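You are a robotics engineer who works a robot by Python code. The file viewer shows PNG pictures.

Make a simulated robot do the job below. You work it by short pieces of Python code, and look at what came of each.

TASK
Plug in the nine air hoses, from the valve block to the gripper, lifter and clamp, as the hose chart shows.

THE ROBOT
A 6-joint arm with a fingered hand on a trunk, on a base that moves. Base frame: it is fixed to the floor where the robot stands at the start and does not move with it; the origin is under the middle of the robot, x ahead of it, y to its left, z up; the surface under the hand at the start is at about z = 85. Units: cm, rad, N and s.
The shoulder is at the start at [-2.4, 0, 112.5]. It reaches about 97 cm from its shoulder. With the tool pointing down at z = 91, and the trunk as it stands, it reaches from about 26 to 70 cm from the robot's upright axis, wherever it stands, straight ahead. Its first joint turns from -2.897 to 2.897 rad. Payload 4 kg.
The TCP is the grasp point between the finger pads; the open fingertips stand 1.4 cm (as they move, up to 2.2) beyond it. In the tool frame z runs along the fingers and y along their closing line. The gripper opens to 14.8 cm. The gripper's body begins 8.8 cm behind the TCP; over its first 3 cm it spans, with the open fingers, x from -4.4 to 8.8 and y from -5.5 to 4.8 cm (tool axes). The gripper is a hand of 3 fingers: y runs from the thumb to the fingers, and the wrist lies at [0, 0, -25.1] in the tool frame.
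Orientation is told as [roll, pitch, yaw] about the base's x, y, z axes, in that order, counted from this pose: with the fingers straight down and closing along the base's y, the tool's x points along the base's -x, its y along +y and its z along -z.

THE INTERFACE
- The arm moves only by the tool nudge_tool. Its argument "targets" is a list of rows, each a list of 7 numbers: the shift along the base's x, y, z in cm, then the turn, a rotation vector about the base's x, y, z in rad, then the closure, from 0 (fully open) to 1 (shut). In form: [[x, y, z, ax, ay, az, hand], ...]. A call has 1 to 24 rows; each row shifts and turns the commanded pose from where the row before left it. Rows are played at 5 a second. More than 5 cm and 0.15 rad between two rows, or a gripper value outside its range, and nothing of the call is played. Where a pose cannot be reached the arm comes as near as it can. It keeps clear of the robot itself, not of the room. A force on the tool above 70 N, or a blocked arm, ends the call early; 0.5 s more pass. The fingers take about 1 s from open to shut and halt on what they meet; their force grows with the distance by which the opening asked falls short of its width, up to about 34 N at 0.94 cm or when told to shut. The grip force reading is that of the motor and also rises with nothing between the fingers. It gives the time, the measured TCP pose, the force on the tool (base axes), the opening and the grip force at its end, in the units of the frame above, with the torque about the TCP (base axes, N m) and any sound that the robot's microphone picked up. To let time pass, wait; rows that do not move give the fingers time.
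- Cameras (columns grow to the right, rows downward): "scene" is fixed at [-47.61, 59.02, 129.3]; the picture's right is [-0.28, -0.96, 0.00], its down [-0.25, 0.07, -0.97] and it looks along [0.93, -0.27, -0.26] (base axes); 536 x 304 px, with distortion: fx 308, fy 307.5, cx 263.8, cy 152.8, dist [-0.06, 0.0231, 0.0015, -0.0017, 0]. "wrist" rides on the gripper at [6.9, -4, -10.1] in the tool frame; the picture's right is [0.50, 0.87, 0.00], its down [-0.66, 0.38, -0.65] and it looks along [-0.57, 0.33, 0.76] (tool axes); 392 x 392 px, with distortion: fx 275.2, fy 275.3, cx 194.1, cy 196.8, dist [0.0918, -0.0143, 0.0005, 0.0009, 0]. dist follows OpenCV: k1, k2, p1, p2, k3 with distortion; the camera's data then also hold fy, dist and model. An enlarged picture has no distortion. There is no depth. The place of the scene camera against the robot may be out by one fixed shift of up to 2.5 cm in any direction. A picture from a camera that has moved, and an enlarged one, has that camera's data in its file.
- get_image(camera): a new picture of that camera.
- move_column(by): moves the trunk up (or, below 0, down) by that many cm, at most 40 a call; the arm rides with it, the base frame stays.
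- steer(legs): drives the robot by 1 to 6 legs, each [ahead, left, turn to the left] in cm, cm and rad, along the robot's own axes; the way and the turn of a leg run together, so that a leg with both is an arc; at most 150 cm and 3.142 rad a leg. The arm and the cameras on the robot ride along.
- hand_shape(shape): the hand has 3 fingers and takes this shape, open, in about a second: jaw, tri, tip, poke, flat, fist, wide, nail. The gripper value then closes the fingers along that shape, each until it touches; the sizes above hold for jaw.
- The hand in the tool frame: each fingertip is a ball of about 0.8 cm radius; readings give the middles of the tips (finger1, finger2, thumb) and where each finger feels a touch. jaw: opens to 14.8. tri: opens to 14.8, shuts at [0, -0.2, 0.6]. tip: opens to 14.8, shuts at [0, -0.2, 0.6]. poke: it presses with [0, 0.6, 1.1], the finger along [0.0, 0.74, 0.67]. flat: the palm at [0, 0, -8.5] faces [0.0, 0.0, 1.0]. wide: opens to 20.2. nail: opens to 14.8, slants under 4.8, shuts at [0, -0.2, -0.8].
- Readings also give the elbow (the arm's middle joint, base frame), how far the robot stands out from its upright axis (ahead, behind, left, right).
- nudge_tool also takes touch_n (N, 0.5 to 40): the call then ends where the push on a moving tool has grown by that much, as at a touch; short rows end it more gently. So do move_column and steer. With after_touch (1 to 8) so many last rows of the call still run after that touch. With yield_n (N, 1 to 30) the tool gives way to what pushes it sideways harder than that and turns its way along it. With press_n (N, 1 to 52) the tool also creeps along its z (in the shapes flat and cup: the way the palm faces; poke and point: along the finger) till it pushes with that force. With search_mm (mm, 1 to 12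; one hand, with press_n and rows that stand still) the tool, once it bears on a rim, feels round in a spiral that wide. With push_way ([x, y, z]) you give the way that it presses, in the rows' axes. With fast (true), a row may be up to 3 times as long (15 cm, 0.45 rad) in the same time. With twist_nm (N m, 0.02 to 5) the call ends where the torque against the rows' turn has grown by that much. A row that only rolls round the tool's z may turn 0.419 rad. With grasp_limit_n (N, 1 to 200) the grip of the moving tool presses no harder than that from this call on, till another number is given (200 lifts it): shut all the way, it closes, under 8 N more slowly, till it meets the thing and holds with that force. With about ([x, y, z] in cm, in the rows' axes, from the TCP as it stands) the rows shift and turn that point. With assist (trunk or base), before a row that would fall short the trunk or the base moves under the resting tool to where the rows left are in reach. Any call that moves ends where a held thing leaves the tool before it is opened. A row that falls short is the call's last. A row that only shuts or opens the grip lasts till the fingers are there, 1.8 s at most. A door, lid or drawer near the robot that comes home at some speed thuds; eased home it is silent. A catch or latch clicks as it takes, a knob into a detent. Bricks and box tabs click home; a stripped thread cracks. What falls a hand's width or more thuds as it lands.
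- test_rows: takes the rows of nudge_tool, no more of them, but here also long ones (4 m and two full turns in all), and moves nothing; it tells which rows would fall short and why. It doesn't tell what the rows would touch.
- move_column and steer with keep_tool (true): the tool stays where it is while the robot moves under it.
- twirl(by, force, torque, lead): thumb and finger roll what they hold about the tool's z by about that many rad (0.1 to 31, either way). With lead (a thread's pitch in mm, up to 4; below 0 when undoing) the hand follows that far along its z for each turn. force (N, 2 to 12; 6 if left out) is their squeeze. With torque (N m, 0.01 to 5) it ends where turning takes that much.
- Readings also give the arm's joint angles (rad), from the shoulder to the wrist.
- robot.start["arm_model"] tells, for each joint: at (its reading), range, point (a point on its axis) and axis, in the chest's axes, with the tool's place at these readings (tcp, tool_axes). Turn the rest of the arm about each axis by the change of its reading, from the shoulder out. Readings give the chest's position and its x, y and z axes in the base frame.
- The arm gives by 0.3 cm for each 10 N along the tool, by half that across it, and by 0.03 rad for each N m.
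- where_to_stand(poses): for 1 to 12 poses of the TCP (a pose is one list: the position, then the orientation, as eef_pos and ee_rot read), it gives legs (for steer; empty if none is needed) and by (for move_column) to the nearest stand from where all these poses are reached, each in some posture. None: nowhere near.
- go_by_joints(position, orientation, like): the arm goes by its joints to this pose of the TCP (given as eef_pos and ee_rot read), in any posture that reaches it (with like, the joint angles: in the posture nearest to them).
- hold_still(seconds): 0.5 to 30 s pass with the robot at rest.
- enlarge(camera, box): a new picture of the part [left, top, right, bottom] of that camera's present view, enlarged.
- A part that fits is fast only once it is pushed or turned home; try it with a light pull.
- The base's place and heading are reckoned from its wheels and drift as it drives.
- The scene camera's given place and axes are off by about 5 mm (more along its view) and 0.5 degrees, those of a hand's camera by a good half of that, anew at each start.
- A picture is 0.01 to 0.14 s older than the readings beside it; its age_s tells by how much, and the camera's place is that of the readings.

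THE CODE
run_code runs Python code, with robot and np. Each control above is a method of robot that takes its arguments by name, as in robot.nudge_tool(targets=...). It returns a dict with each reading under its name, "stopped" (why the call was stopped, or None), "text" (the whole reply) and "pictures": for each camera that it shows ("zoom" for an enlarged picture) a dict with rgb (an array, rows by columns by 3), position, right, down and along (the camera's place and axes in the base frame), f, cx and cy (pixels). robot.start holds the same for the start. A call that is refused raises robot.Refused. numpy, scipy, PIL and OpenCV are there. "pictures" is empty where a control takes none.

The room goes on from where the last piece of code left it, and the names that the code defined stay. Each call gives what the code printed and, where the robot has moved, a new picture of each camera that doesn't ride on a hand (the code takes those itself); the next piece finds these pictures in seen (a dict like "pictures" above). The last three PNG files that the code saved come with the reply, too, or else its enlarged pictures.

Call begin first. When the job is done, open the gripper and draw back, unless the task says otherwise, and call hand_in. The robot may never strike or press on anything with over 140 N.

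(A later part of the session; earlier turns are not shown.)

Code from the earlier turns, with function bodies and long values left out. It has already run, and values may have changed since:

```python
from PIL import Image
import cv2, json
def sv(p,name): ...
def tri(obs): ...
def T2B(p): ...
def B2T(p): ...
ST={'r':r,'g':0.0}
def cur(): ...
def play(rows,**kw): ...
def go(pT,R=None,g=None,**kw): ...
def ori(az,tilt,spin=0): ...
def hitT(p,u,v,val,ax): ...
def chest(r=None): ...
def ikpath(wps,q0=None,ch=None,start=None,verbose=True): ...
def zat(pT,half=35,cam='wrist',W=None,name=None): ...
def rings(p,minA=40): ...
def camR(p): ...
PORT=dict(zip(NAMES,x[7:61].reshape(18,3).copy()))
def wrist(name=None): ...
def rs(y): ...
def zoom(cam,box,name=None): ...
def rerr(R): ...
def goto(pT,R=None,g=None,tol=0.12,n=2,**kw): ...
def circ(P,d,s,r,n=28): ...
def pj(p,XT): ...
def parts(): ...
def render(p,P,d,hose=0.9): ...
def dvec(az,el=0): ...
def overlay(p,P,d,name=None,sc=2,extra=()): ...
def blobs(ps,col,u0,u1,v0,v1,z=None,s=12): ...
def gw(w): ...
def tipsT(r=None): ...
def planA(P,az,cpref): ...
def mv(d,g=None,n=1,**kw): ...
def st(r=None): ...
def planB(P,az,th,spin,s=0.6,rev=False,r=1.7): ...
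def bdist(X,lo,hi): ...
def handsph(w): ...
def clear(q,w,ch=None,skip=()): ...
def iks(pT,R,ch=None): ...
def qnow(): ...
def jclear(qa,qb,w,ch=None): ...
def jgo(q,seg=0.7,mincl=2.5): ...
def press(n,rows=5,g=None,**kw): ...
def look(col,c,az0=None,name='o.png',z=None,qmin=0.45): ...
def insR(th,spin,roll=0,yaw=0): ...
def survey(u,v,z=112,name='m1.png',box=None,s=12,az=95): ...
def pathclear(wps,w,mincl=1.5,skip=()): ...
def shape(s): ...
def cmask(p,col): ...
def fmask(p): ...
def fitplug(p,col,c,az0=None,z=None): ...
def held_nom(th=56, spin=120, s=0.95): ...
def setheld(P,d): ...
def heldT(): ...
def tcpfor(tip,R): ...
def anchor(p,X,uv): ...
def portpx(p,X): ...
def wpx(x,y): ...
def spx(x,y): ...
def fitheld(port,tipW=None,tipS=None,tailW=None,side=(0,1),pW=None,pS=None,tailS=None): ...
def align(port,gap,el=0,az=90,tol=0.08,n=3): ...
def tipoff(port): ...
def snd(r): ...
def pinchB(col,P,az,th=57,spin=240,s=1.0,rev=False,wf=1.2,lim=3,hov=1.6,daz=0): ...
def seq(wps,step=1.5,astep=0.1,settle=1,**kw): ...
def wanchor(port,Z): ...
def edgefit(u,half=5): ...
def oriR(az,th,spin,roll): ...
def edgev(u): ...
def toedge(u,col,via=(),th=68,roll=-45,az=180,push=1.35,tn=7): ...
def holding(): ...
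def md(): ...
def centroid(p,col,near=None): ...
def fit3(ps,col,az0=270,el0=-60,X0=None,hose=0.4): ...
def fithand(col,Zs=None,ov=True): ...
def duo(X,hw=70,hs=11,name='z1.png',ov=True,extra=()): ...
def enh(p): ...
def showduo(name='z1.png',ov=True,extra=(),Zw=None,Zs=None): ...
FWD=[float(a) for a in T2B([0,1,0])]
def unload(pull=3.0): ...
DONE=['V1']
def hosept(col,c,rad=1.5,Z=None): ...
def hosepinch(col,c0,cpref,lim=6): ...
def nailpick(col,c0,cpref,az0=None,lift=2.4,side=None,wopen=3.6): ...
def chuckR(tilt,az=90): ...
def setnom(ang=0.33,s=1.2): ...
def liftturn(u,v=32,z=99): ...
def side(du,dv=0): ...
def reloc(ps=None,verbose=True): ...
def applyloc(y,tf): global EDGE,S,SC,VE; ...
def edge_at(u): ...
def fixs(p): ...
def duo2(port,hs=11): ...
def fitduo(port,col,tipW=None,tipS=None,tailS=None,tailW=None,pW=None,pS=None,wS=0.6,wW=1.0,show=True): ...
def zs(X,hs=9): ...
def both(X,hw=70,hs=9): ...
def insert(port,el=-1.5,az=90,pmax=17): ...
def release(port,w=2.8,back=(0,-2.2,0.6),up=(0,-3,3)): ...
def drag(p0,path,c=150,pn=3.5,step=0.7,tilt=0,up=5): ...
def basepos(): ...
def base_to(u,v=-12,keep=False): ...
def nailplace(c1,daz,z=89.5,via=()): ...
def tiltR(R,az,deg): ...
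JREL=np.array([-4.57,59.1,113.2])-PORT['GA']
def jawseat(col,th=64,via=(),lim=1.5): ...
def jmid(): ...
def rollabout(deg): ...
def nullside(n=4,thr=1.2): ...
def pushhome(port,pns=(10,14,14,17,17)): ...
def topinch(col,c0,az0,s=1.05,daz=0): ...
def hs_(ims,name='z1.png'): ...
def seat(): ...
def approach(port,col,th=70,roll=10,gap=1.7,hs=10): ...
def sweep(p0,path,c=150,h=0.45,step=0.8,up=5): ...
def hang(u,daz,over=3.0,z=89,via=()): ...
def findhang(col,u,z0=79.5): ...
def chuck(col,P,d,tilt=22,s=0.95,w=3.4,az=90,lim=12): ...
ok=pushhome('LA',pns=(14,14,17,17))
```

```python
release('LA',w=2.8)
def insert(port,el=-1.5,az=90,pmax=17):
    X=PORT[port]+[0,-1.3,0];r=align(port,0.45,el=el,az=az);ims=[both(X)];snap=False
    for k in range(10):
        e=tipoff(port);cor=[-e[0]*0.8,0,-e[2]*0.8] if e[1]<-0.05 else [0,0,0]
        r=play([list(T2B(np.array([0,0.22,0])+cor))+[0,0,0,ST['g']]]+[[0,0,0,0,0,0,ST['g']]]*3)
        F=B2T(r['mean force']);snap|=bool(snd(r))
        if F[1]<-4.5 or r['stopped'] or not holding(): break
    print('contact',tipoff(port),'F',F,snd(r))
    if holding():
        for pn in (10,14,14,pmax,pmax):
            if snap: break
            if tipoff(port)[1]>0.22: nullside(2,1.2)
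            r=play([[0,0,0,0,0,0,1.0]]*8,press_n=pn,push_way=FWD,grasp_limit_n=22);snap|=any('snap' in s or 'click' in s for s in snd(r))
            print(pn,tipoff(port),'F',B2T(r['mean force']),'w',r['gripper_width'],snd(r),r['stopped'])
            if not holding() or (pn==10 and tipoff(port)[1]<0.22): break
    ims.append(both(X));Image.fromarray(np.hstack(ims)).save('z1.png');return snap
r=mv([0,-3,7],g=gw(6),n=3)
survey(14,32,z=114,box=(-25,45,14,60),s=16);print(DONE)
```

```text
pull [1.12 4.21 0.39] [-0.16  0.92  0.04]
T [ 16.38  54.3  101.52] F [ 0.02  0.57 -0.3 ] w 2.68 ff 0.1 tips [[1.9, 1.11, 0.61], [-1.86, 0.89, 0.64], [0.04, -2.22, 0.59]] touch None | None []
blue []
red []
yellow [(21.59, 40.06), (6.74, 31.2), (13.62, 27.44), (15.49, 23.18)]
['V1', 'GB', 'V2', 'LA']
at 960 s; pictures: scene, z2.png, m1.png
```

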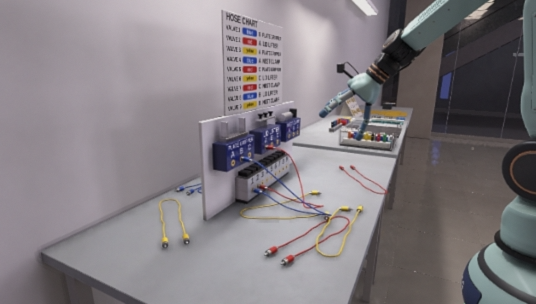

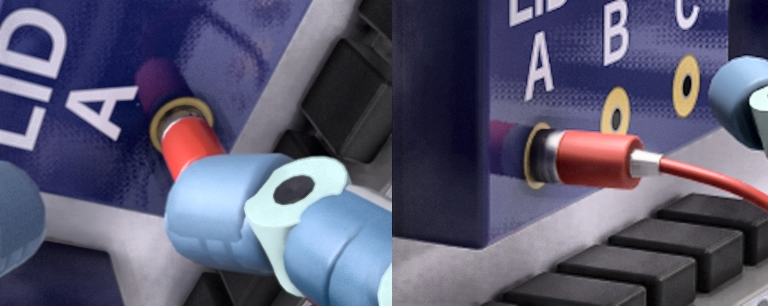

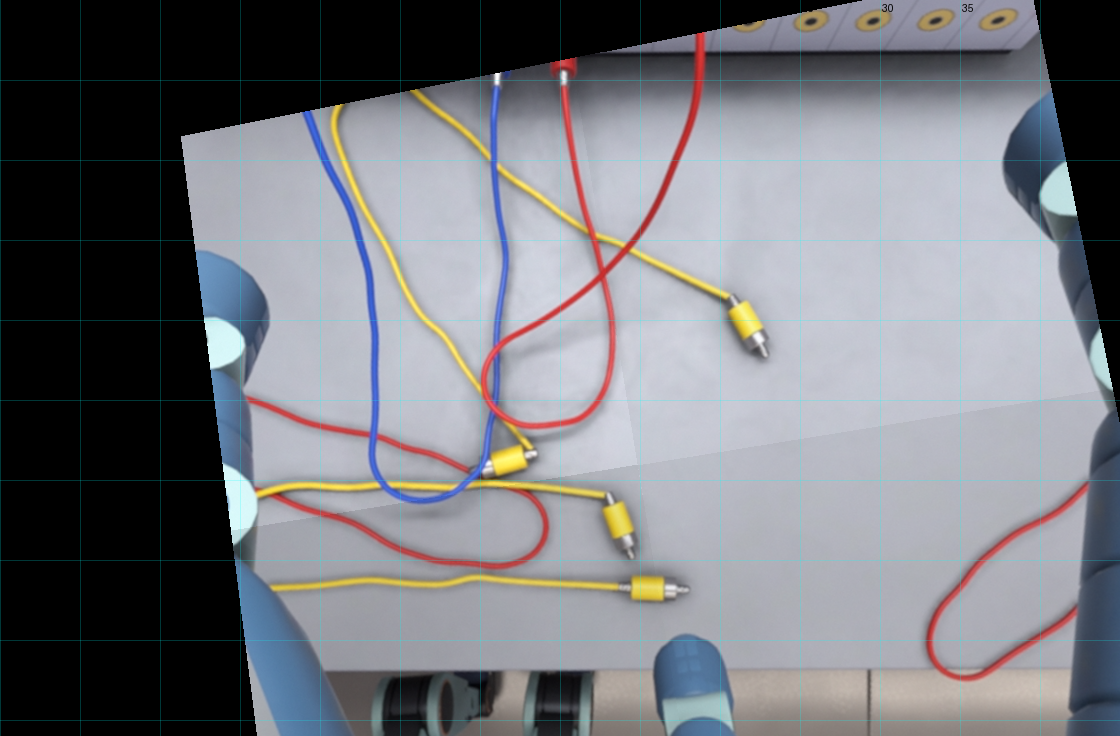

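```python
r=goto([26,36,120],ori(90,62,175),g=0,tol=1);W=wrist('z1.png')
Z=zat([43,59,110],50,W=W);Z2=zat([21,59,110],50,W=W);Z3=zat([0,59,110],50,W=W);hs_([Z3['rgb'],Z2['rgb'],Z['rgb']],'z2.png');ST['top1']=(W,Z,Z2,Z3)
zs([25,59,108],45);print(JREL)
```

```text
[-0.01  2.43 11.83]
at 961 s; pictures: scene, z1.png, z2.png
```

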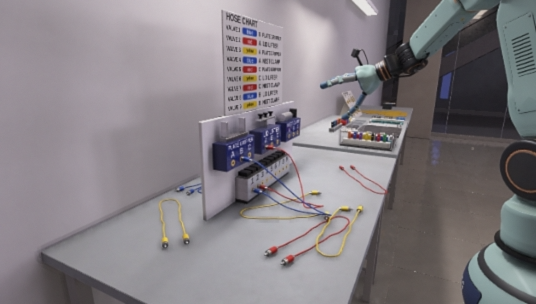

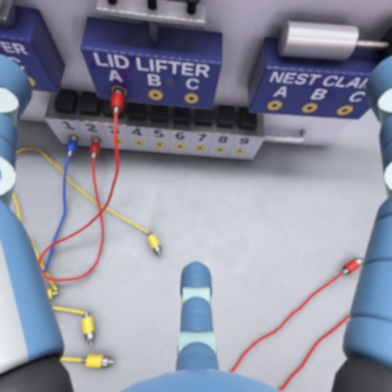

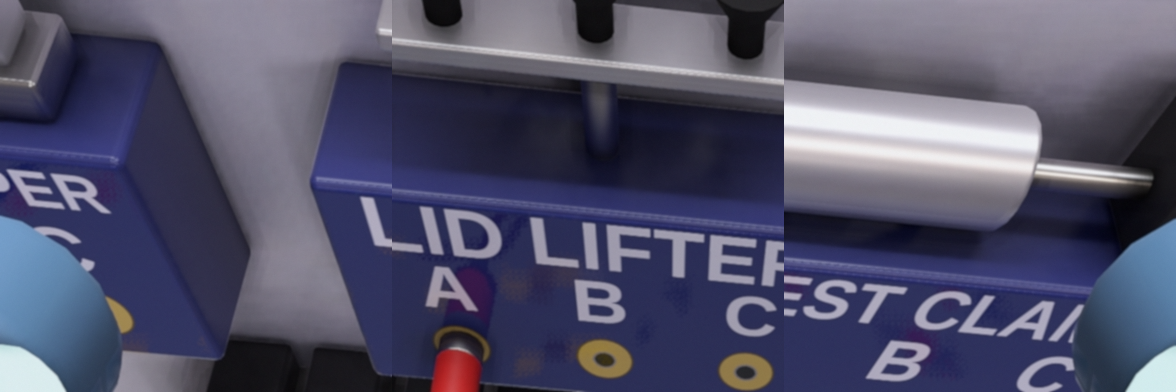

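```python
r=goto([40,42,124],ori(80,68,175),g=0,tol=1);W=wrist('z1.png')
Z=zat([50,59,110],50,W=W);Z2=zat([21,59,112],60,W=W);hs_([Z2['rgb'],Z['rgb']],'z2.png');ST['top2']=(W,Z,Z2)
sv(zs([22,59,110],42),'z3.png')
```

```text
at 963 s; pictures: scene, z1.png, z2.png, z3.png
```

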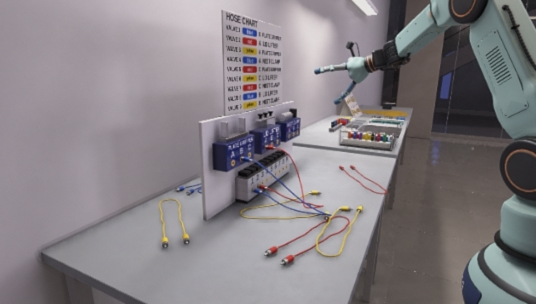

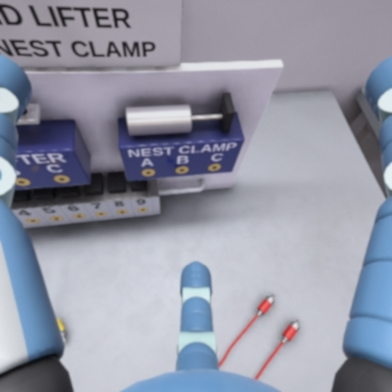

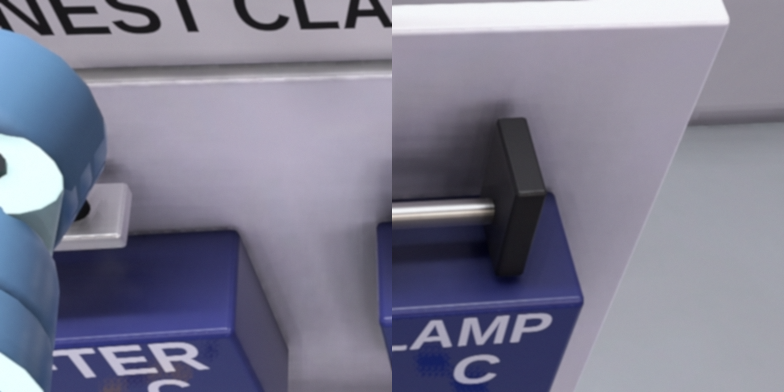

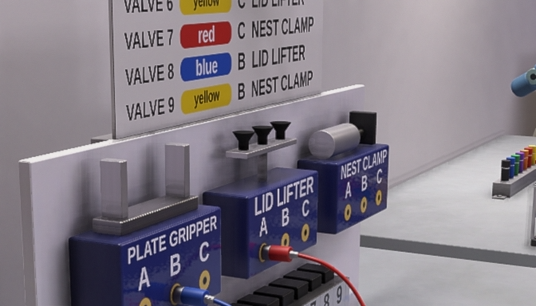

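```python
ZA=ST['top2'][1]
r=goto([46,44,111],ori(75,80,175),g=0,tol=1);W=wrist('z1.png')
ZB=zat([48,58,108],60,W=W)
Image.fromarray(np.hstack([cv2.resize(np.asarray(z['rgb']),None,fx=2,fy=2,interpolation=cv2.INTER_CUBIC) for z in (ZA,ZB)])).save('z2.png')
y,tf,n=reloc()
```

```text
reloc n 5 shift [ 0.06  0.22 -0.25] rot deg 0.15 rms 0.43
at 964 s; pictures: scene, z1.png, z2.png
```

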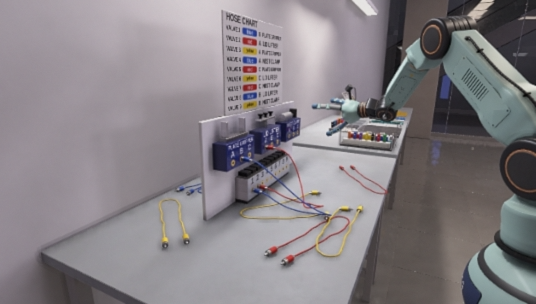

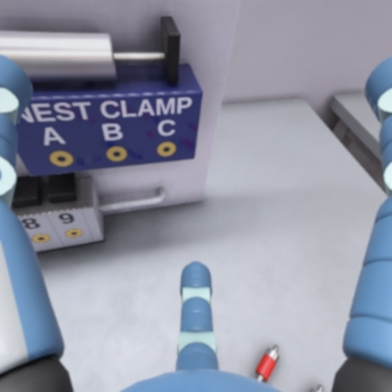

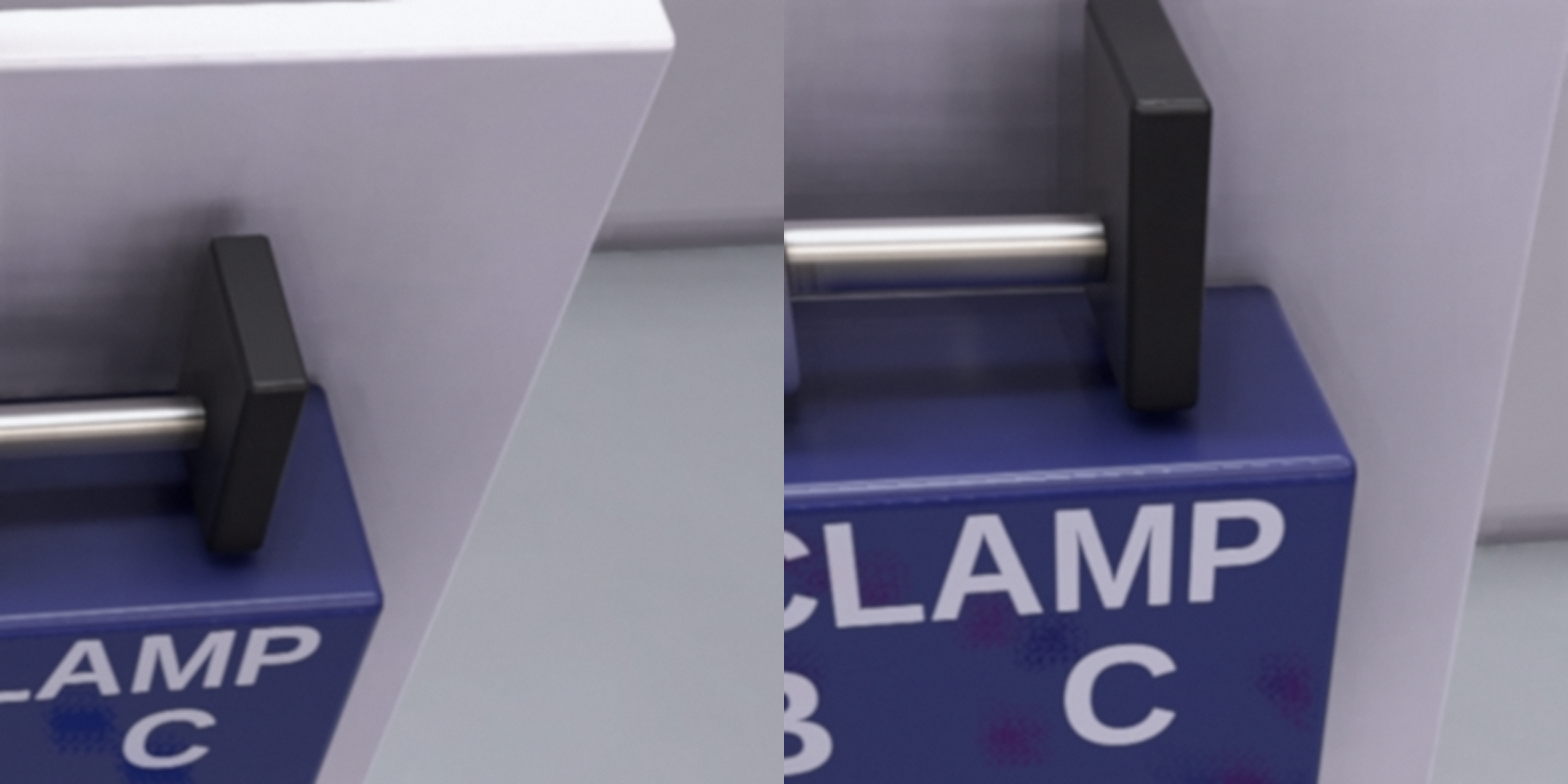

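```python
def t2(a,b):
    X,e=tri([(ZA,a[0]/2-.25,a[1]/2-.25),(ZB,(b[0]-784)/2-.25,b[1]/2-.25)]);return B2T(X),e
for nm,a,b in [('FL',(247,386),(1132,106)),('FR',(307,384),(1212,104)),('blockFR',(382,598),(1356,462)),('bottomFL',(212,556),(1130,412))]:
    print(nm,t2(a,b))
FL=t2((247,386),(1132,106))[0]
print(hitT(ZA,211/2,237/2,FL[2]),hitT(ZA,268/2,235/2,FL[2]))
print(PORT['NC'],rings(W,8) if 0 else '')
```

```text
FL (array([ 47.21,  58.09, 111.3 ]), [array([ 2.2, -0.5]), array([-2.6,  1. ])])
FR (array([ 48.12,  58.03, 111.34]), [array([ 2.6, -0.4]), array([-3.1,  1.1])])
blockFR (array([ 50.11,  57.12, 107.3 ]), [array([ 2.3, -0.3]), array([-2.6,  0.8])])
bottomFL (array([ 47.26,  57.86, 107.71]), [array([ 1.1, -0.2]), array([-1.2,  0.6])])
Traceback (most recent call last):
  File "code134", line 6, in <module>
    print(hitT(ZA,211/2,237/2,FL[2]),hitT(ZA,268/2,235/2,FL[2]))
          ~~~~^^^^^^^^^^^^^^^^^^^^^^
TypeError: hitT() missing 1 required positional argument: 'ax'
at 964 s; pictures: none, as the robot has not moved
```

```python
NREL=np.array([47.65,58.75,111.4])-PORT['NC']
r=goto([28,36,108],ori(95,25,178),g=0,tol=1)
q=qnow();r=go([24,38,100],ori(120,0,180));print(qnow())
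for c in range(0,360,30):
    print(c,[np.round(x,2) for x in iks(np.array([21.6,40,86.]),ori(c,0,180))][:1])
cp,cR=chest()
for bu in (5,20):
  ch=(cp+T2B([bu-basepos()[0],0,0]),cR)
  for pos,az,th in [((48,46,87),30,57),((48,46,87),45,57),((48,46,87),60,57),((48,46,87),90,57),((48,46,87),120,57),((47.6,57.5,113),90,64)]:
    s=iks(np.array(pos,float),ori(az,th,240),ch);print(bu,pos,az,s,[clear(q,3,ch,skip=('tip','dip')) for q in s[:1]])
```

```text
[0.53 0.55 0.   1.37 0.08 1.08 1.02]
0 []
30 [array([0.46, 0.76, 0.  , 1.42, 0.09, 0.83, 2.63])]
60 [array([0.46, 0.76, 0.  , 1.42, 0.09, 0.83, 2.11])]
90 [array([0.46, 0.76, 0.  , 1.42, 0.09, 0.83, 1.59])]
120 [array([0.46, 0.76, 0.  , 1.42, 0.09, 0.83, 1.06])]
150 [array([0.46, 0.76, 0.  , 1.42, 0.09, 0.83, 0.54])]
180 [array([0.46, 0.76, 0.  , 1.42, 0.09, 0.83, 0.02])]
210 [array([ 0.46,  0.76,  0.  ,  1.42,  0.09,  0.83, -0.51])]
240 [array([ 0.46,  0.76,  0.  ,  1.42,  0.09,  0.83, -1.03])]
270 [array([ 0.46,  0.76,  0.  ,  1.42,  0.09,  0.83, -1.56])]
300 [array([ 0.46,  0.76,  0.  ,  1.42,  0.09,  0.83, -2.08])]
330 [array([ 0.46,  0.76,  0.  ,  1.42,  0.09,  0.83, -2.6 ])]
5 (48, 46, 87) 30 [array([ 0.47,  0.87,  0.  ,  1.58, -2.15,  0.55, -0.5 ]), array([ 0.47,  0.87,  0.  ,  1.58,  0.99, -0.55,  2.64])] [(0.87, 'table', 'pip')]
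5 (48, 46, 87) 45 [array([ 0.56,  0.84,  0.  ,  1.68, -2.8 ,  0.49, -0.11])] [(0.87, 'table', 'pip')]
5 (48, 46, 87) 60 [array([0.66, 0.85, 0.  , 1.69, 2.84, 0.53, 0.27]), array([ 0.66,  0.85,  0.  ,  1.69, -0.3 , -0.53, -2.87])] [(0.87, 'table', 'pip')]
5 (48, 46, 87) 90 [array([0.83, 0.95, 0.  , 1.46, 1.84, 0.76, 0.78]), array([ 0.83,  0.95,  0.  ,  1.46, -1.3 , -0.76, -2.36])] [(0.87, 'table', 'pip')]
5 (48, 46, 87) 120 [array([0.91, 1.21, 0.  , 0.88, 1.25, 1.2 , 1.08]), array([ 0.91,  1.21,  0.  ,  0.88, -1.89, -1.2 , -2.07])] [(0.87, 'table', 'pip')]
5 (47.6, 57.5, 113) 90 [array([0.75, 0.75, 0.  , 1.06, 1.38, 0.72, 1.55]), array([ 0.75,  0.75,  0.  ,  1.06, -1.76, -0.72, -1.59])] [(2.44, 'N', 'pip')]
20 (48, 46, 87) 30 [array([ 0.2 ,  0.78,  0.  ,  1.78, -1.97,  0.74, -0.46]), array([ 0.2 ,  0.78,  0.  ,  1.78,  1.17, -0.74,  2.68])] [(0.87, 'table', 'pip')]
20 (48, 46, 87) 45 [array([ 0.29,  0.74,  0.  ,  1.91, -2.48,  0.68, -0.22]), array([ 0.29,  0.74,  0.  ,  1.91,  0.67, -0.68,  2.93])] [(0.87, 'table', 'pip')]
20 (48, 46, 87) 60 [] []
20 (48, 46, 87) 90 [array([0.62, 0.77, 0.  , 1.88, 2.29, 0.77, 0.4 ]), array([ 0.62,  0.77,  0.  ,  1.88, -0.85, -0.77, -2.74])] [(0.87, 'table', 'pip')]
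20 (48, 46, 87) 120 [array([0.74, 0.92, 0.  , 1.52, 1.52, 1.01, 0.72]), array([ 0.74,  0.92,  0.  ,  1.52, -1.62, -1.01, -2.42])] [(0.87, 'table', 'pip')]
20 (47.6, 57.5, 113) 90 [array([0.55, 0.49, 0.  , 1.52, 1.72, 0.52, 1.22]), array([ 0.55,  0.49,  0.  ,  1.52, -1.42, -0.52, -1.92])] [(2.44, 'N', 'pip')]
at 968 s; pictures: scene
```

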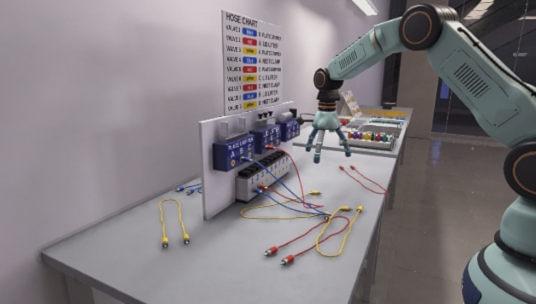

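```python
base_to(18,-11,keep=True)
P,az,c=nailpick('yellow',(21.6,40),90,az0=300);print(az,c)
```

```text
base [ 17.82 -10.95] 0.829 None
plug yellow [20.76 40.72 85.68] az -52.9 q 0.86
STOPPED stopped in row 7: the force on the tool changed by as much as was asked; the commanded pose now lies on the row's line, as far along as the tool got
touch z [85.73 85.73 85.81] [None, [-1.96, 0.8, 0.01], None]
T [21.22 39.56 87.17] F [ 0.19 -0.64 -0.6 ] w 1.84 ff 5.4 tips [[1.43, 0.77, -0.9], [-1.45, 0.69, -0.92], [-0.03, -1.73, -0.92]] touch [[0.89, 0.44, -0.89], [-0.76, 0.69, -0.87], [0.32, -1.4, -0.95]] | None []
-52.90406956944054 97.09593043055946
at 987 s; pictures: scene, z1.png
```

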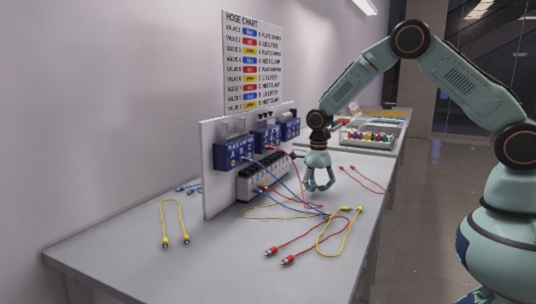

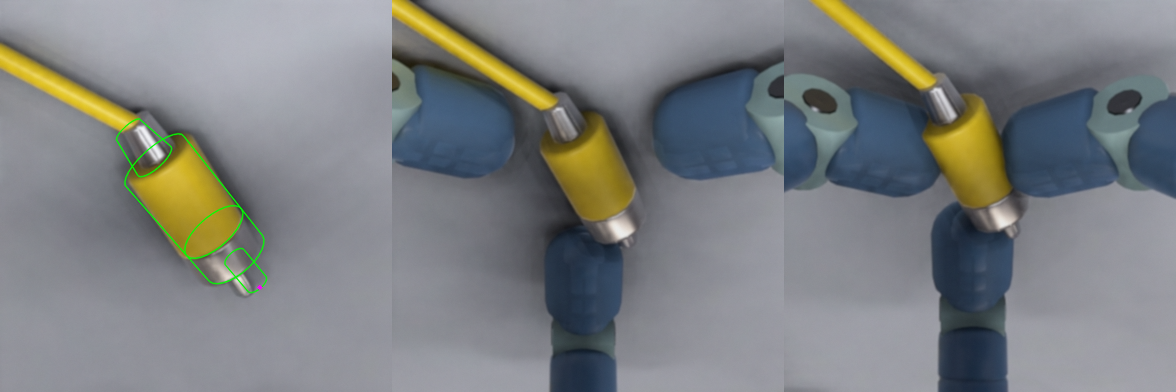

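```python
wps=[(np.array([35,42,88.5]),ori(c+35,0,180)),(np.array([52,45,89.]),ori(c+55,0,180))];print(pathclear(wps,2))
r=seq(wps,step=1.8,astep=0.1);st()
def sc(name='z1.png',box=(200,130,400,270)): return zoom('scene',list(box),name)
sc()
```

```text
(5.3, 'N', 'cam')
T [52.3  44.76 89.02] F [-1.41  0.19 -0.5 ] w 1.84 ff 5.5 tips [[1.43, 0.77, -0.9], [-1.36, 0.75, -0.88], [-0.03, -1.73, -0.92]] touch [[0.98, 0.44, -0.87], [-0.74, 0.86, -0.96], [0.45, -1.4, -0.94]] | None []
at 991 s; pictures: scene, z1.png
```

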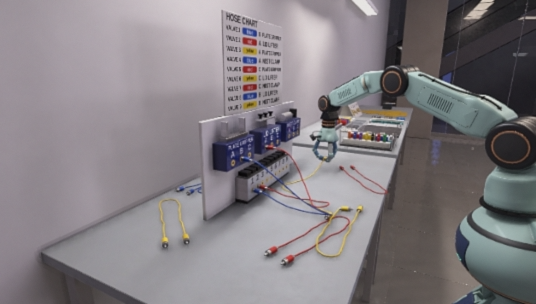

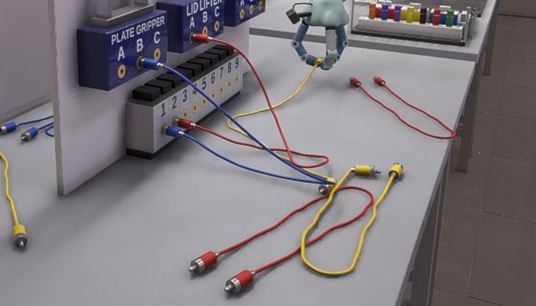

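```python
base_to(35,-11);st();a=sc(None)['rgb']
if holding():
    base_to(50,-11);st()
b=sc(None)['rgb'];hs_([a,b],'z1.png')
```

```text
base [ 33.86 -11.28] 0.833 None
T [68.75 44.86 89.01] F [-0.05  0.64 -0.1 ] w 1.84 ff 5.2 tips [[1.43, 0.77, -0.9], [-1.36, 0.75, -0.88], [-0.03, -1.73, -0.92]] touch [[0.96, 0.36, -0.99], [-0.79, 0.8, -0.87], [0.38, -1.4, -0.83]] | None []
base [ 50.14 -10.52] 0.839 None
T [84.54 45.36 89.04] F [-0.02 -0.71  0.  ] w 1.83 ff 5.4 tips [[1.43, 0.77, -0.9], [-1.36, 0.75, -0.88], [-0.03, -1.73, -0.92]] touch [[0.95, 0.39, -0.96], [-0.8, 0.79, -0.86], [0.38, -1.39, -0.89]] | None []
at 995 s; pictures: scene, z1.png
```

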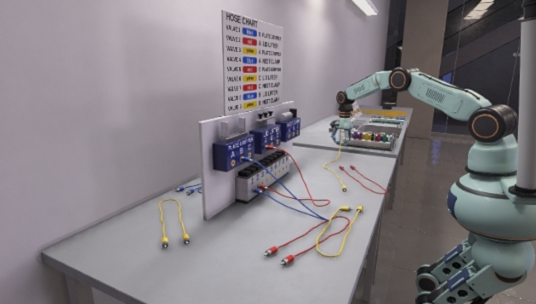

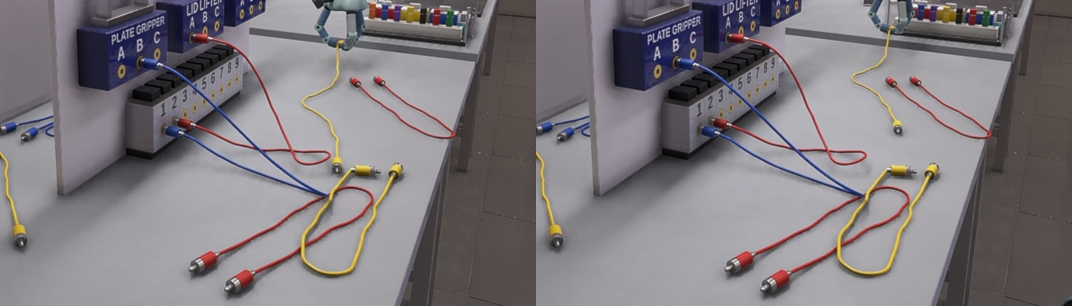

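```python
ST['held']['c']=c+55
r=nailplace((66,48),118,z=89.5,via=[(80,44),(72,43)])
survey(58,34,z=112,box=(20,95,14,66),s=14)
```

```text
STOPPED stopped in row 5: the force on the tool changed by as much as was asked; the commanded pose now lies on the row's line, as far along as the tool got
blue []
red [(53.99, 38.17), (57.0, 33.93)]
yellow [(65.98, 46.96)]
at 1014 s; pictures: scene, m1.png
```

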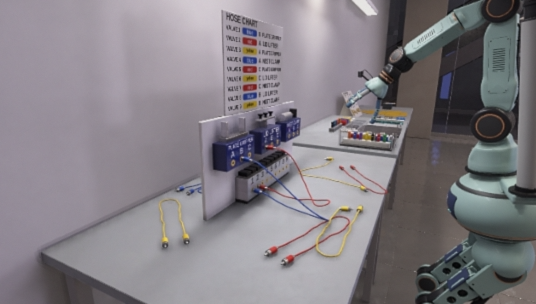

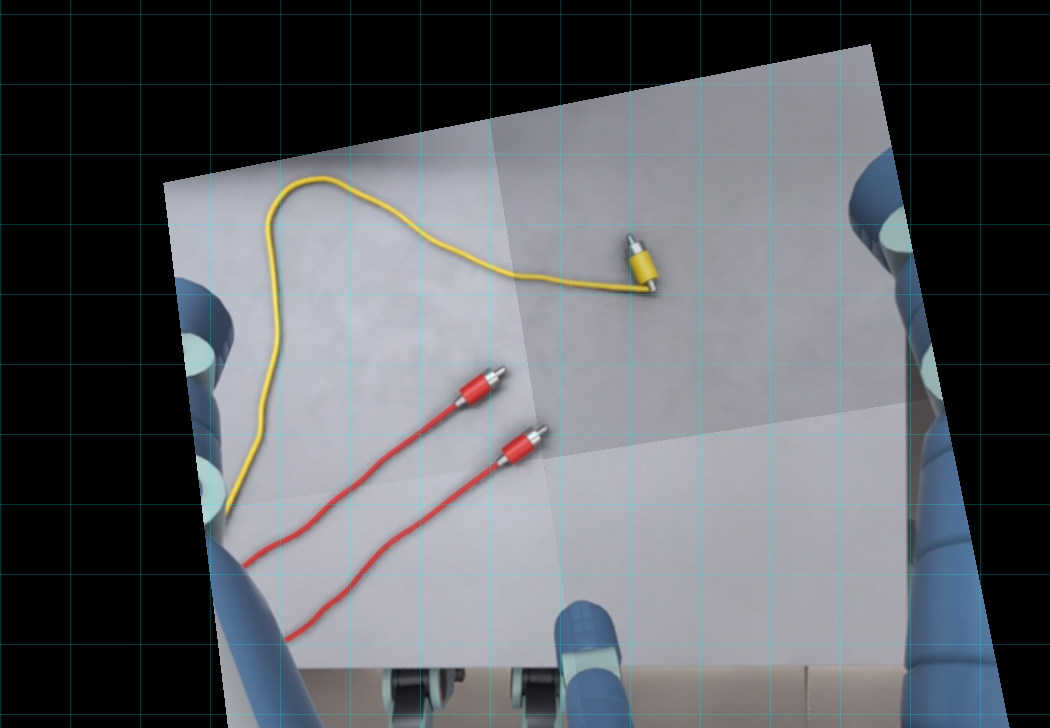

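```python
r=go([62,34,114],ori(95,50,178));base_to(28,-10)
r=goto([40,36,108],ori(92,68,175),g=0,tol=1);y,tf,n=reloc()
if n>=4: applyloc(y*[1,1,0,1],tf)
r=goto([60,36,106],ori(105,45,215),g=0,tol=1)
W=wrist('z2.png');print(blobs([W],'yellow',55,75,40,55))
```

```text
base [27.79 -9.76] 0.845 None
reloc n 9 shift [-0.47 -0.06 -0.17] rot deg 0.36 rms 0.37
[(np.float64(66.31), np.float64(47.23))]
at 1021 s; pictures: scene, z2.png
```

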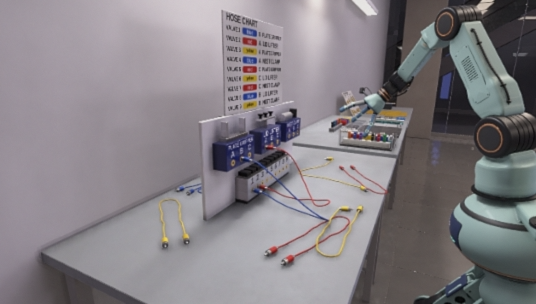

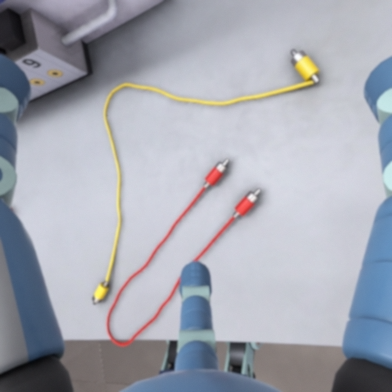

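```python
shape('tri');J=PORT['NC']+NREL+[0,-0.55,0];R=ori(90,64,240)
mv([0,0,0],g=gw(0.3),n=5,grasp_limit_n=5);m=np.array(ST['r']['fingertips'])[:2].mean(0)
X=J+[0,0,0.8]-B2T(R@m)
wps=[(X+[3,-10,3],R),(X+[0,-3,2.5],R),(X+[0,0,1.2],R)];print(pathclear(wps[:2],1,mincl=1));r=seq(wps,step=3,astep=0.12,settle=3)
a=both(J,hw=66,hs=8)
r=mv([0,0,-2.0],n=10,touch_n=2);st();print(tipsT()-J,qnow())
b=both(J,hw=66,hs=8);hs_([a,b]);r=mv([0,-1,2],n=2);r=mv([0,-6,0],n=2)
```

```text
(2.29, 'N', 'tip')
STOPPED stopped in row 8: the force on the tool changed by as much as was asked; the commanded pose now lies on the row's line, as far along as the tool got
T [ 47.07  57.92 112.89] F [-0.6   0.94  1.  ] w 0.24 ff 0.0 tips [[0.79, 0.3, 0.53], [-0.87, 0.52, 0.62], [-0.06, -1.03, 0.64]] touch [[0.73, 0.97, 0.87], None, None] | stopped in row 8: the force on the tool changed by as much as was asked; the commanded pose now lies on the row's line, as far along as the tool got []
[[ 0.68  0.09  1.  ]
 [-0.98  0.07  0.75]
 [-0.18  0.76  2.14]] [0.41 0.39 0.   1.69 2.   0.41 0.98]
at 1035 s; pictures: scene, z1.png
```

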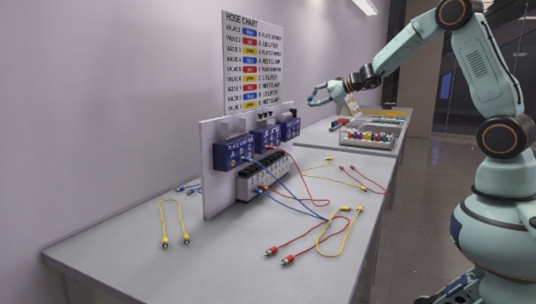

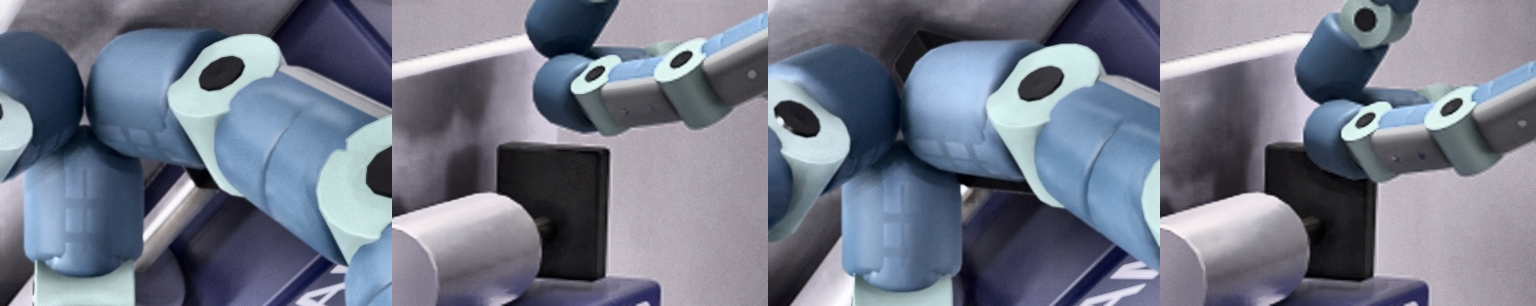

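```python
r=goto(X+[0,-3.0,0.6],R,g=gw(5));mv([0,0,0],n=3)
Z=zat(J,60);ST['Zp']=Z
im=cv2.resize(np.asarray(enh(Z)['rgb']).astype(np.uint8),None,fx=2,fy=2,interpolation=cv2.INTER_CUBIC)
for du in(-0.45,0.45):
    for dv in(-0.4,2.4):
        p=pj(Z,J+[du,dv,0.15])[0]*2;cv2.circle(im,(int(p[0]),int(p[1])),4,(0,255,0),1)
Image.fromarray(im).save('z2.png');print(J)
```

```text
[ 47.18  58.19 111.4 ]
at 1038 s; pictures: scene, z2.png
```

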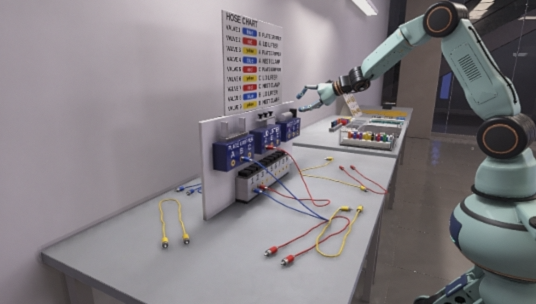

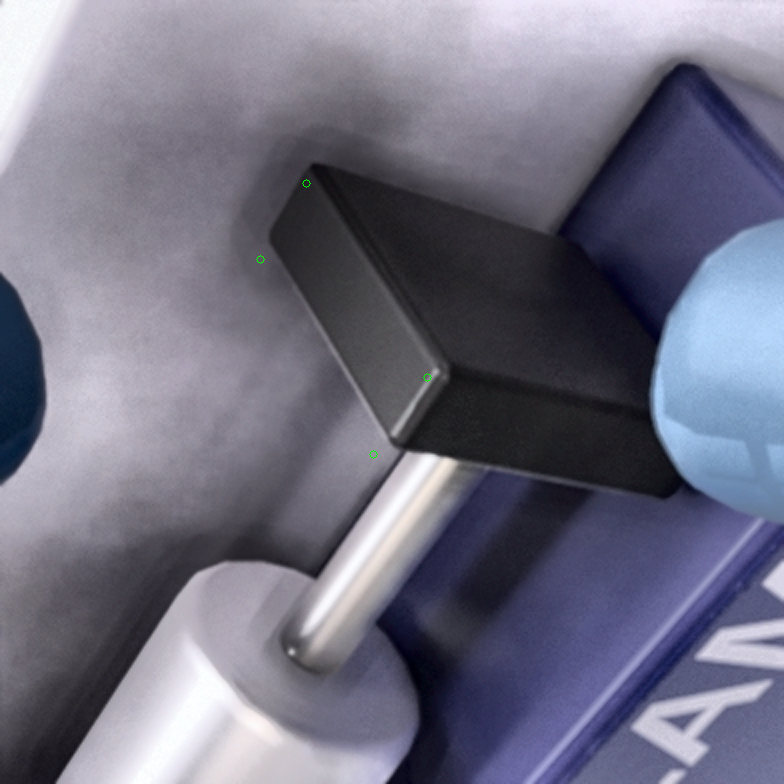

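```python
cs=np.array([hitT(Z,a/2,b/2,111.52,2) for a,b in [(393,445),(445,367),(268,238),(315,162)]]);print(cs)
NREL=np.array([cs[:,0].mean(),cs[:2,1].mean()+0.95,111.5])-PORT['NC'];print(NREL)
def jawseat(col,th=64,via=(),ped='N'):
    J=(PORT['GA']+JREL if ped=='G' else PORT['NC']+NREL)+[0,-0.55,0];R=ori(90,th,240);m=np.array(ST['r']['fingertips'])[:2].mean(0)
    X=J+[0,0,1.45]-B2T(R@m);X0=B2T(cur()[0])
    wps=[(X0+[0,0,2.0],cur()[1])]+list(via)+[(X+[0,-5,2],R),(X+[0,0,0.8],R),(X,R)];pathclear(wps[:-2],2,mincl=1)
    r=seq(wps,step=3,astep=0.12,settle=1);st()
    if not holding(): raise Exception('lost on the way')
    e=J-tipsT()[:2].mean(0);e[2]=0;print('err',e)
    if np.linalg.norm(e)>0.12: mv(e)
    ST['J']=J;ST['ims'].append(both(J+[0,0,0.7],hw=66,hs=8))
def seat(lim=10):
    r=mv([0,0,-0.45],n=2,g=1.0,grasp_limit_n=1.5)
    for k in range(8):
        r=play([list(T2B([0,0,-0.22]))+[0,0,0,1.0]]+[[0,0,0,0,0,0,1.0]]*2);m=jmid();Fz=B2T(r['mean force'])[2]
        if not holding() or Fz>6 or m[2]<0.28: break
    print('seat mid',jmid(),'Fz %.1f'%Fz)
    if not holding(): hs_(ST['ims']);raise Exception('lost on the seat')
    r=mv([0,0,0],n=3,grasp_limit_n=5);r=mv([0,0,0.3],n=3,grasp_limit_n=lim);r=mv([0,-1,1.5],n=3);st()
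    hs_(ST['ims']+[both(B2T(cur()[0]),hw=66,hs=8)])
    if not holding() or any(t is None for t in r['touch']): raise Exception('not seated')
    setnom(0.33,1.15);r=mv([0,-4,1.5],n=3)
r=seq([(np.array([52,44,112.]),ori(95,60,240)),(np.array([64,42,100.]),ori(108,57,240))],step=4,astep=0.12)
topinch('yellow',(66.2,47.2),112)
```

```text
[[ 46.95  57.69 111.52]
 [ 47.82  57.72 111.52]
 [ 46.92  60.69 111.52]
 [ 47.82  60.68 111.52]]
[0.79 1.88 9.9 ]
plug yellow [66.66 45.94 85.65] az 112.5 q 0.73
STOPPED stopped in row 4: the force on the tool changed by as much as was asked; the commanded pose now lies on the row's line, as far along as the tool got
touch z [86.05 86.13 88.97] None
tips z [85.95 86.2  88.12] None
T [66.18 46.71 86.87] F [ 0.19 -0.71  2.75] w 1.19 ff 0.0 tips [[1.34, 0.68, 0.65], [-1.32, 0.44, 0.58], [0.02, -1.46, 0.63]] touch [[0.71, 0.76, 0.63], [-0.8, 0.63, 0.84], None] | None []
tips z [85.95 86.18 87.75] s 1.109618630841263
T [66.38 46.74 87.65] F [ 0.14 -0.    1.5 ] w 1.23 ff 0.2 tips [[0.99, 0.77, 0.43], [-1.35, 1.3, 0.74], [0.02, -1.46, 0.63]] touch [[0.66, 1.11, 0.81], [-0.65, 1.29, 0.95], None] | None []
at 1054 s; pictures: scene, z1.png
```

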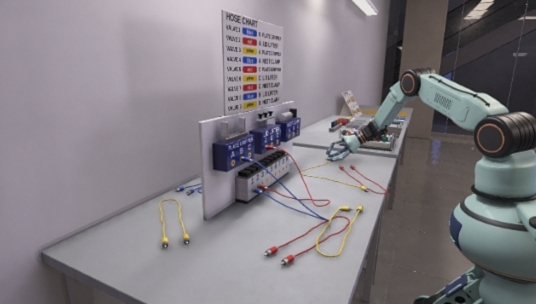

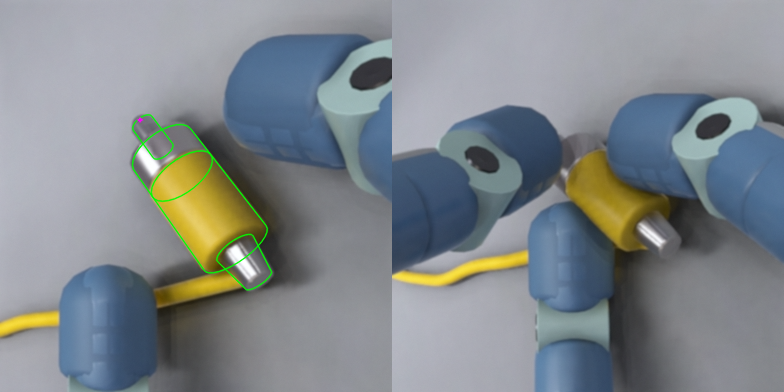

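```python
print(tipsT());hs_([both(B2T(cur()[0]),hw=66,hs=8)],'z2.png')
```

```text
[[67.32 47.06 86.77]
 [65.17 46.14 86.15]
 [65.88 47.96 88.53]]
at 1054 s; pictures: z2.png
```

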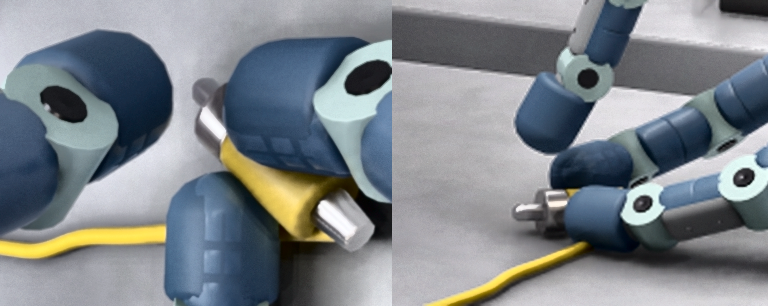

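```python
mv([0,0,0],g=gw(3),n=4);mv([0,0,0],g=gw(4.5),n=3);r=mv([0,-1,6],n=3);st()
P,az=look('yellow',(66.2,47),112,name='z1.png',z=85.68)
cp,cR=chest()
for bu in (3,12):
  ch=(cp+T2B([bu-basepos()[0],0,0]),cR)
  for pos,az_ in [((64,52,87),45),((64,52,87),55),((64,52,87),65),((60,48,87),45),((60,48,87),55),((54,38,87),45),((54,38,87),60)]:
    s=iks(np.array(pos,float),ori(az_,57,240),ch);print(bu,pos,az_,s[:1])
```

```text
T [66.35 45.94 93.88] F [-0.16 -0.42 -0.4 ] w 4.47 ff 0.0 tips [[2.75, 1.46, 0.67], [-2.65, 1.61, 0.67], [-0.01, -3.12, 0.61]] touch None | None []
plug yellow [66.02 44.92 85.68] az 117.9 q 0.74
3 (64, 52, 87) 45 [array([ 0.75,  1.21,  0.  ,  0.84, -0.31, -0.01, -2.71])]
3 (64, 52, 87) 55 [array([0.81, 1.22, 0.  , 0.82, 1.62, 0.2 , 1.51])]
3 (64, 52, 87) 65 [array([0.86, 1.28, 0.  , 0.72, 1.43, 0.39, 1.6 ])]
3 (60, 48, 87) 45 []
3 (60, 48, 87) 55 [array([0.81, 1.05, 0.  , 1.22, 2.43, 0.3 , 0.69])]
3 (54, 38, 87) 45 []
3 (54, 38, 87) 60 [array([0.89, 0.86, 0.  , 1.71, 2.52, 0.62, 0.44])]
12 (64, 52, 87) 45 [array([ 0.65,  1.03,  0.  ,  1.23, -2.74,  0.23, -0.23])]
12 (64, 52, 87) 55 [array([0.71, 1.03, 0.  , 1.24, 2.72, 0.26, 0.45])]
12 (64, 52, 87) 65 [array([0.76, 1.05, 0.  , 1.2 , 2.17, 0.37, 0.86])]
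12 (60, 48, 87) 45 []
12 (60, 48, 87) 55 [array([ 0.69,  0.91,  0.  ,  1.52, -0.24, -0.41, -2.87])]
12 (54, 38, 87) 45 []
12 (54, 38, 87) 60 [array([0.76, 0.76, 0.  , 1.96, 2.78, 0.72, 0.24])]
at 1058 s; pictures: scene, z1.png
```

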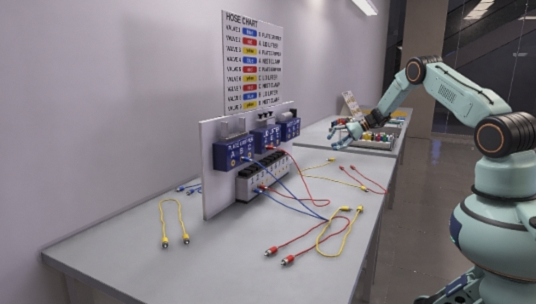

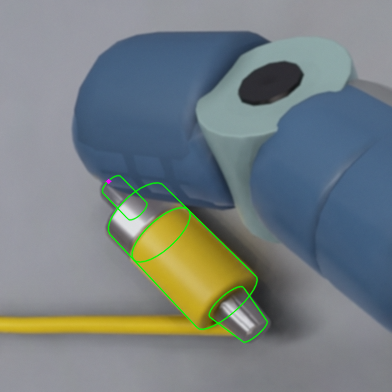

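```python
r=seq([(np.array([58,36,100.]),ori(120,30,215)),(np.array([46,42,100.]),ori(120,0,180))],step=4,astep=0.13)
base_to(48,-8)
P,az,c=nailpick('yellow',(65.5,46),140,az0=118)
r=nailplace((64.5,57.5),76-az,z=88)
W=wrist('z2.png');P,az=look('yellow',(64.5,57.5),70,name=None,z=85.68)
```

```text
base [47.44 -8.65] 0.845 None
plug yellow [65.88 44.76 85.68] az 118.5 q 0.83
STOPPED stopped in row 6: the force on the tool changed by as much as was asked; the commanded pose now lies on the row's line, as far along as the tool got
touch z [85.97 85.93 86.09] None
T [65.76 46.33 87.51] F [ 0.84 -0.17 -0.3 ] w 1.8 ff 4.6 tips [[0.98, 0.58, -0.96], [-1.53, 0.84, -1.0], [0.03, -1.86, -0.94]] touch [[0.81, 0.01, -0.29], [-1.28, 0.44, -0.67], [0.25, -1.31, -0.55]] | None []
STOPPED stopped in row 4: the force on the tool changed by as much as was asked; the commanded pose now lies on the row's line, as far along as the tool got
plug yellow [64.02 56.64 85.68] az 90.1 q 0.82
at 1087 s; pictures: scene, z1.png, z2.png
```

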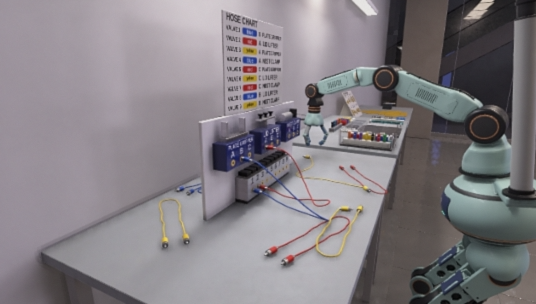

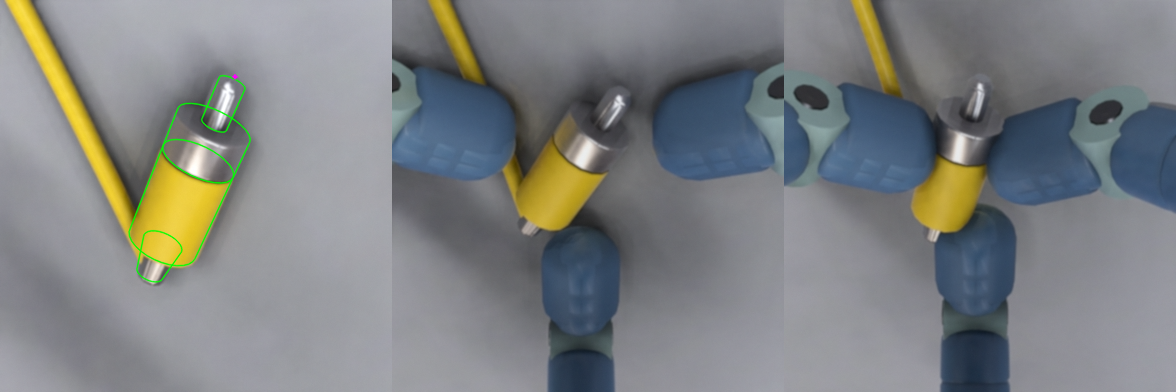

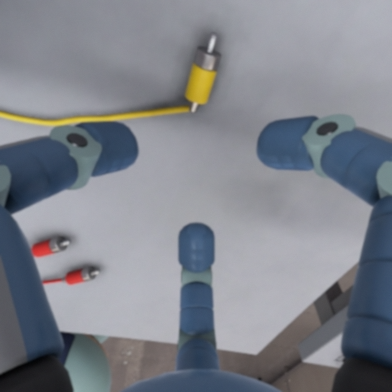

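```python
c0=(P+dvec(az))[:2]
r=seq([(np.array([62,44,102.]),ori(100,15,200))],step=4,astep=0.13);print(qnow())
base_to(18,-9);print(qnow(),B2T(cur()[0]))
wps=[(np.array([42,42,108.]),ori(95,45,215)),(np.array([46,42,110.]),ori(90,64,240))];print(ikpath(wps));pathclear(wps,6)
r=seq(wps,step=4,astep=0.13,settle=3);y,tf,n=reloc()
if n>=3: applyloc(y*[1,1,0,1],tf)
def padlook():
    global NREL
    J=PORT['NC']+NREL+[0,-0.55,0];R=ori(90,64,240);X=J+[0,0,0.8]-B2T(R@np.array([0,0.4,0.57]))
    r=go(X+[0,-6,1.5],R,g=gw(5));r=goto(X+[0,-3.0,0.6],R);mv([0,0,0],n=2)
    Z=zat(J,60);ST['Zp']=Z
    im=cv2.resize(np.asarray(enh(Z)['rgb']).astype(np.uint8),None,fx=2,fy=2,interpolation=cv2.INTER_CUBIC)
    for du in(-0.44,0.44):
        for dv in(-0.4,2.6):
            p=pj(Z,J+[du,dv,0.02])[0]*2;cv2.circle(im,(int(p[0]),int(p[1])),4,(0,255,0),1)
    Image.fromarray(im).save('z2.png');r=mv([0,-6,1],n=2)
padlook()
```

```text
[0.34 0.34 0.   1.69 0.25 0.76 1.8 ]
base [19.49 -8.65] 0.841 None
[0.34 0.34 0.   1.69 0.25 0.76 1.8 ] [ 33.28  43.7  101.95]
  q [0.65 0.18 0.   1.99 1.3  0.57 0.97] margin 0.57 err 0.000 minq6 0.56 elbow [ 25.49   2.18 145.53] wrist [ 43.55  24.34 125.72]
  q [0.76 0.22 0.   2.12 1.97 0.77 0.77] margin 0.45 err 0.000 minq6 0.56 elbow [ 27.44   2.51 145.  ] wrist [ 46.    19.47 120.98]
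(array([0.76, 0.22, 0.  , 2.12, 1.97, 0.77, 0.77]), np.float64(0.4481570191413575), np.float64(7.258709873493092e-05), np.float64(0.5585476599748532))
reloc n 12 shift [ 0.07  0.03 -0.18] rot deg 0.06 rms 0.54
at 1098 s; pictures: scene, z2.png
```

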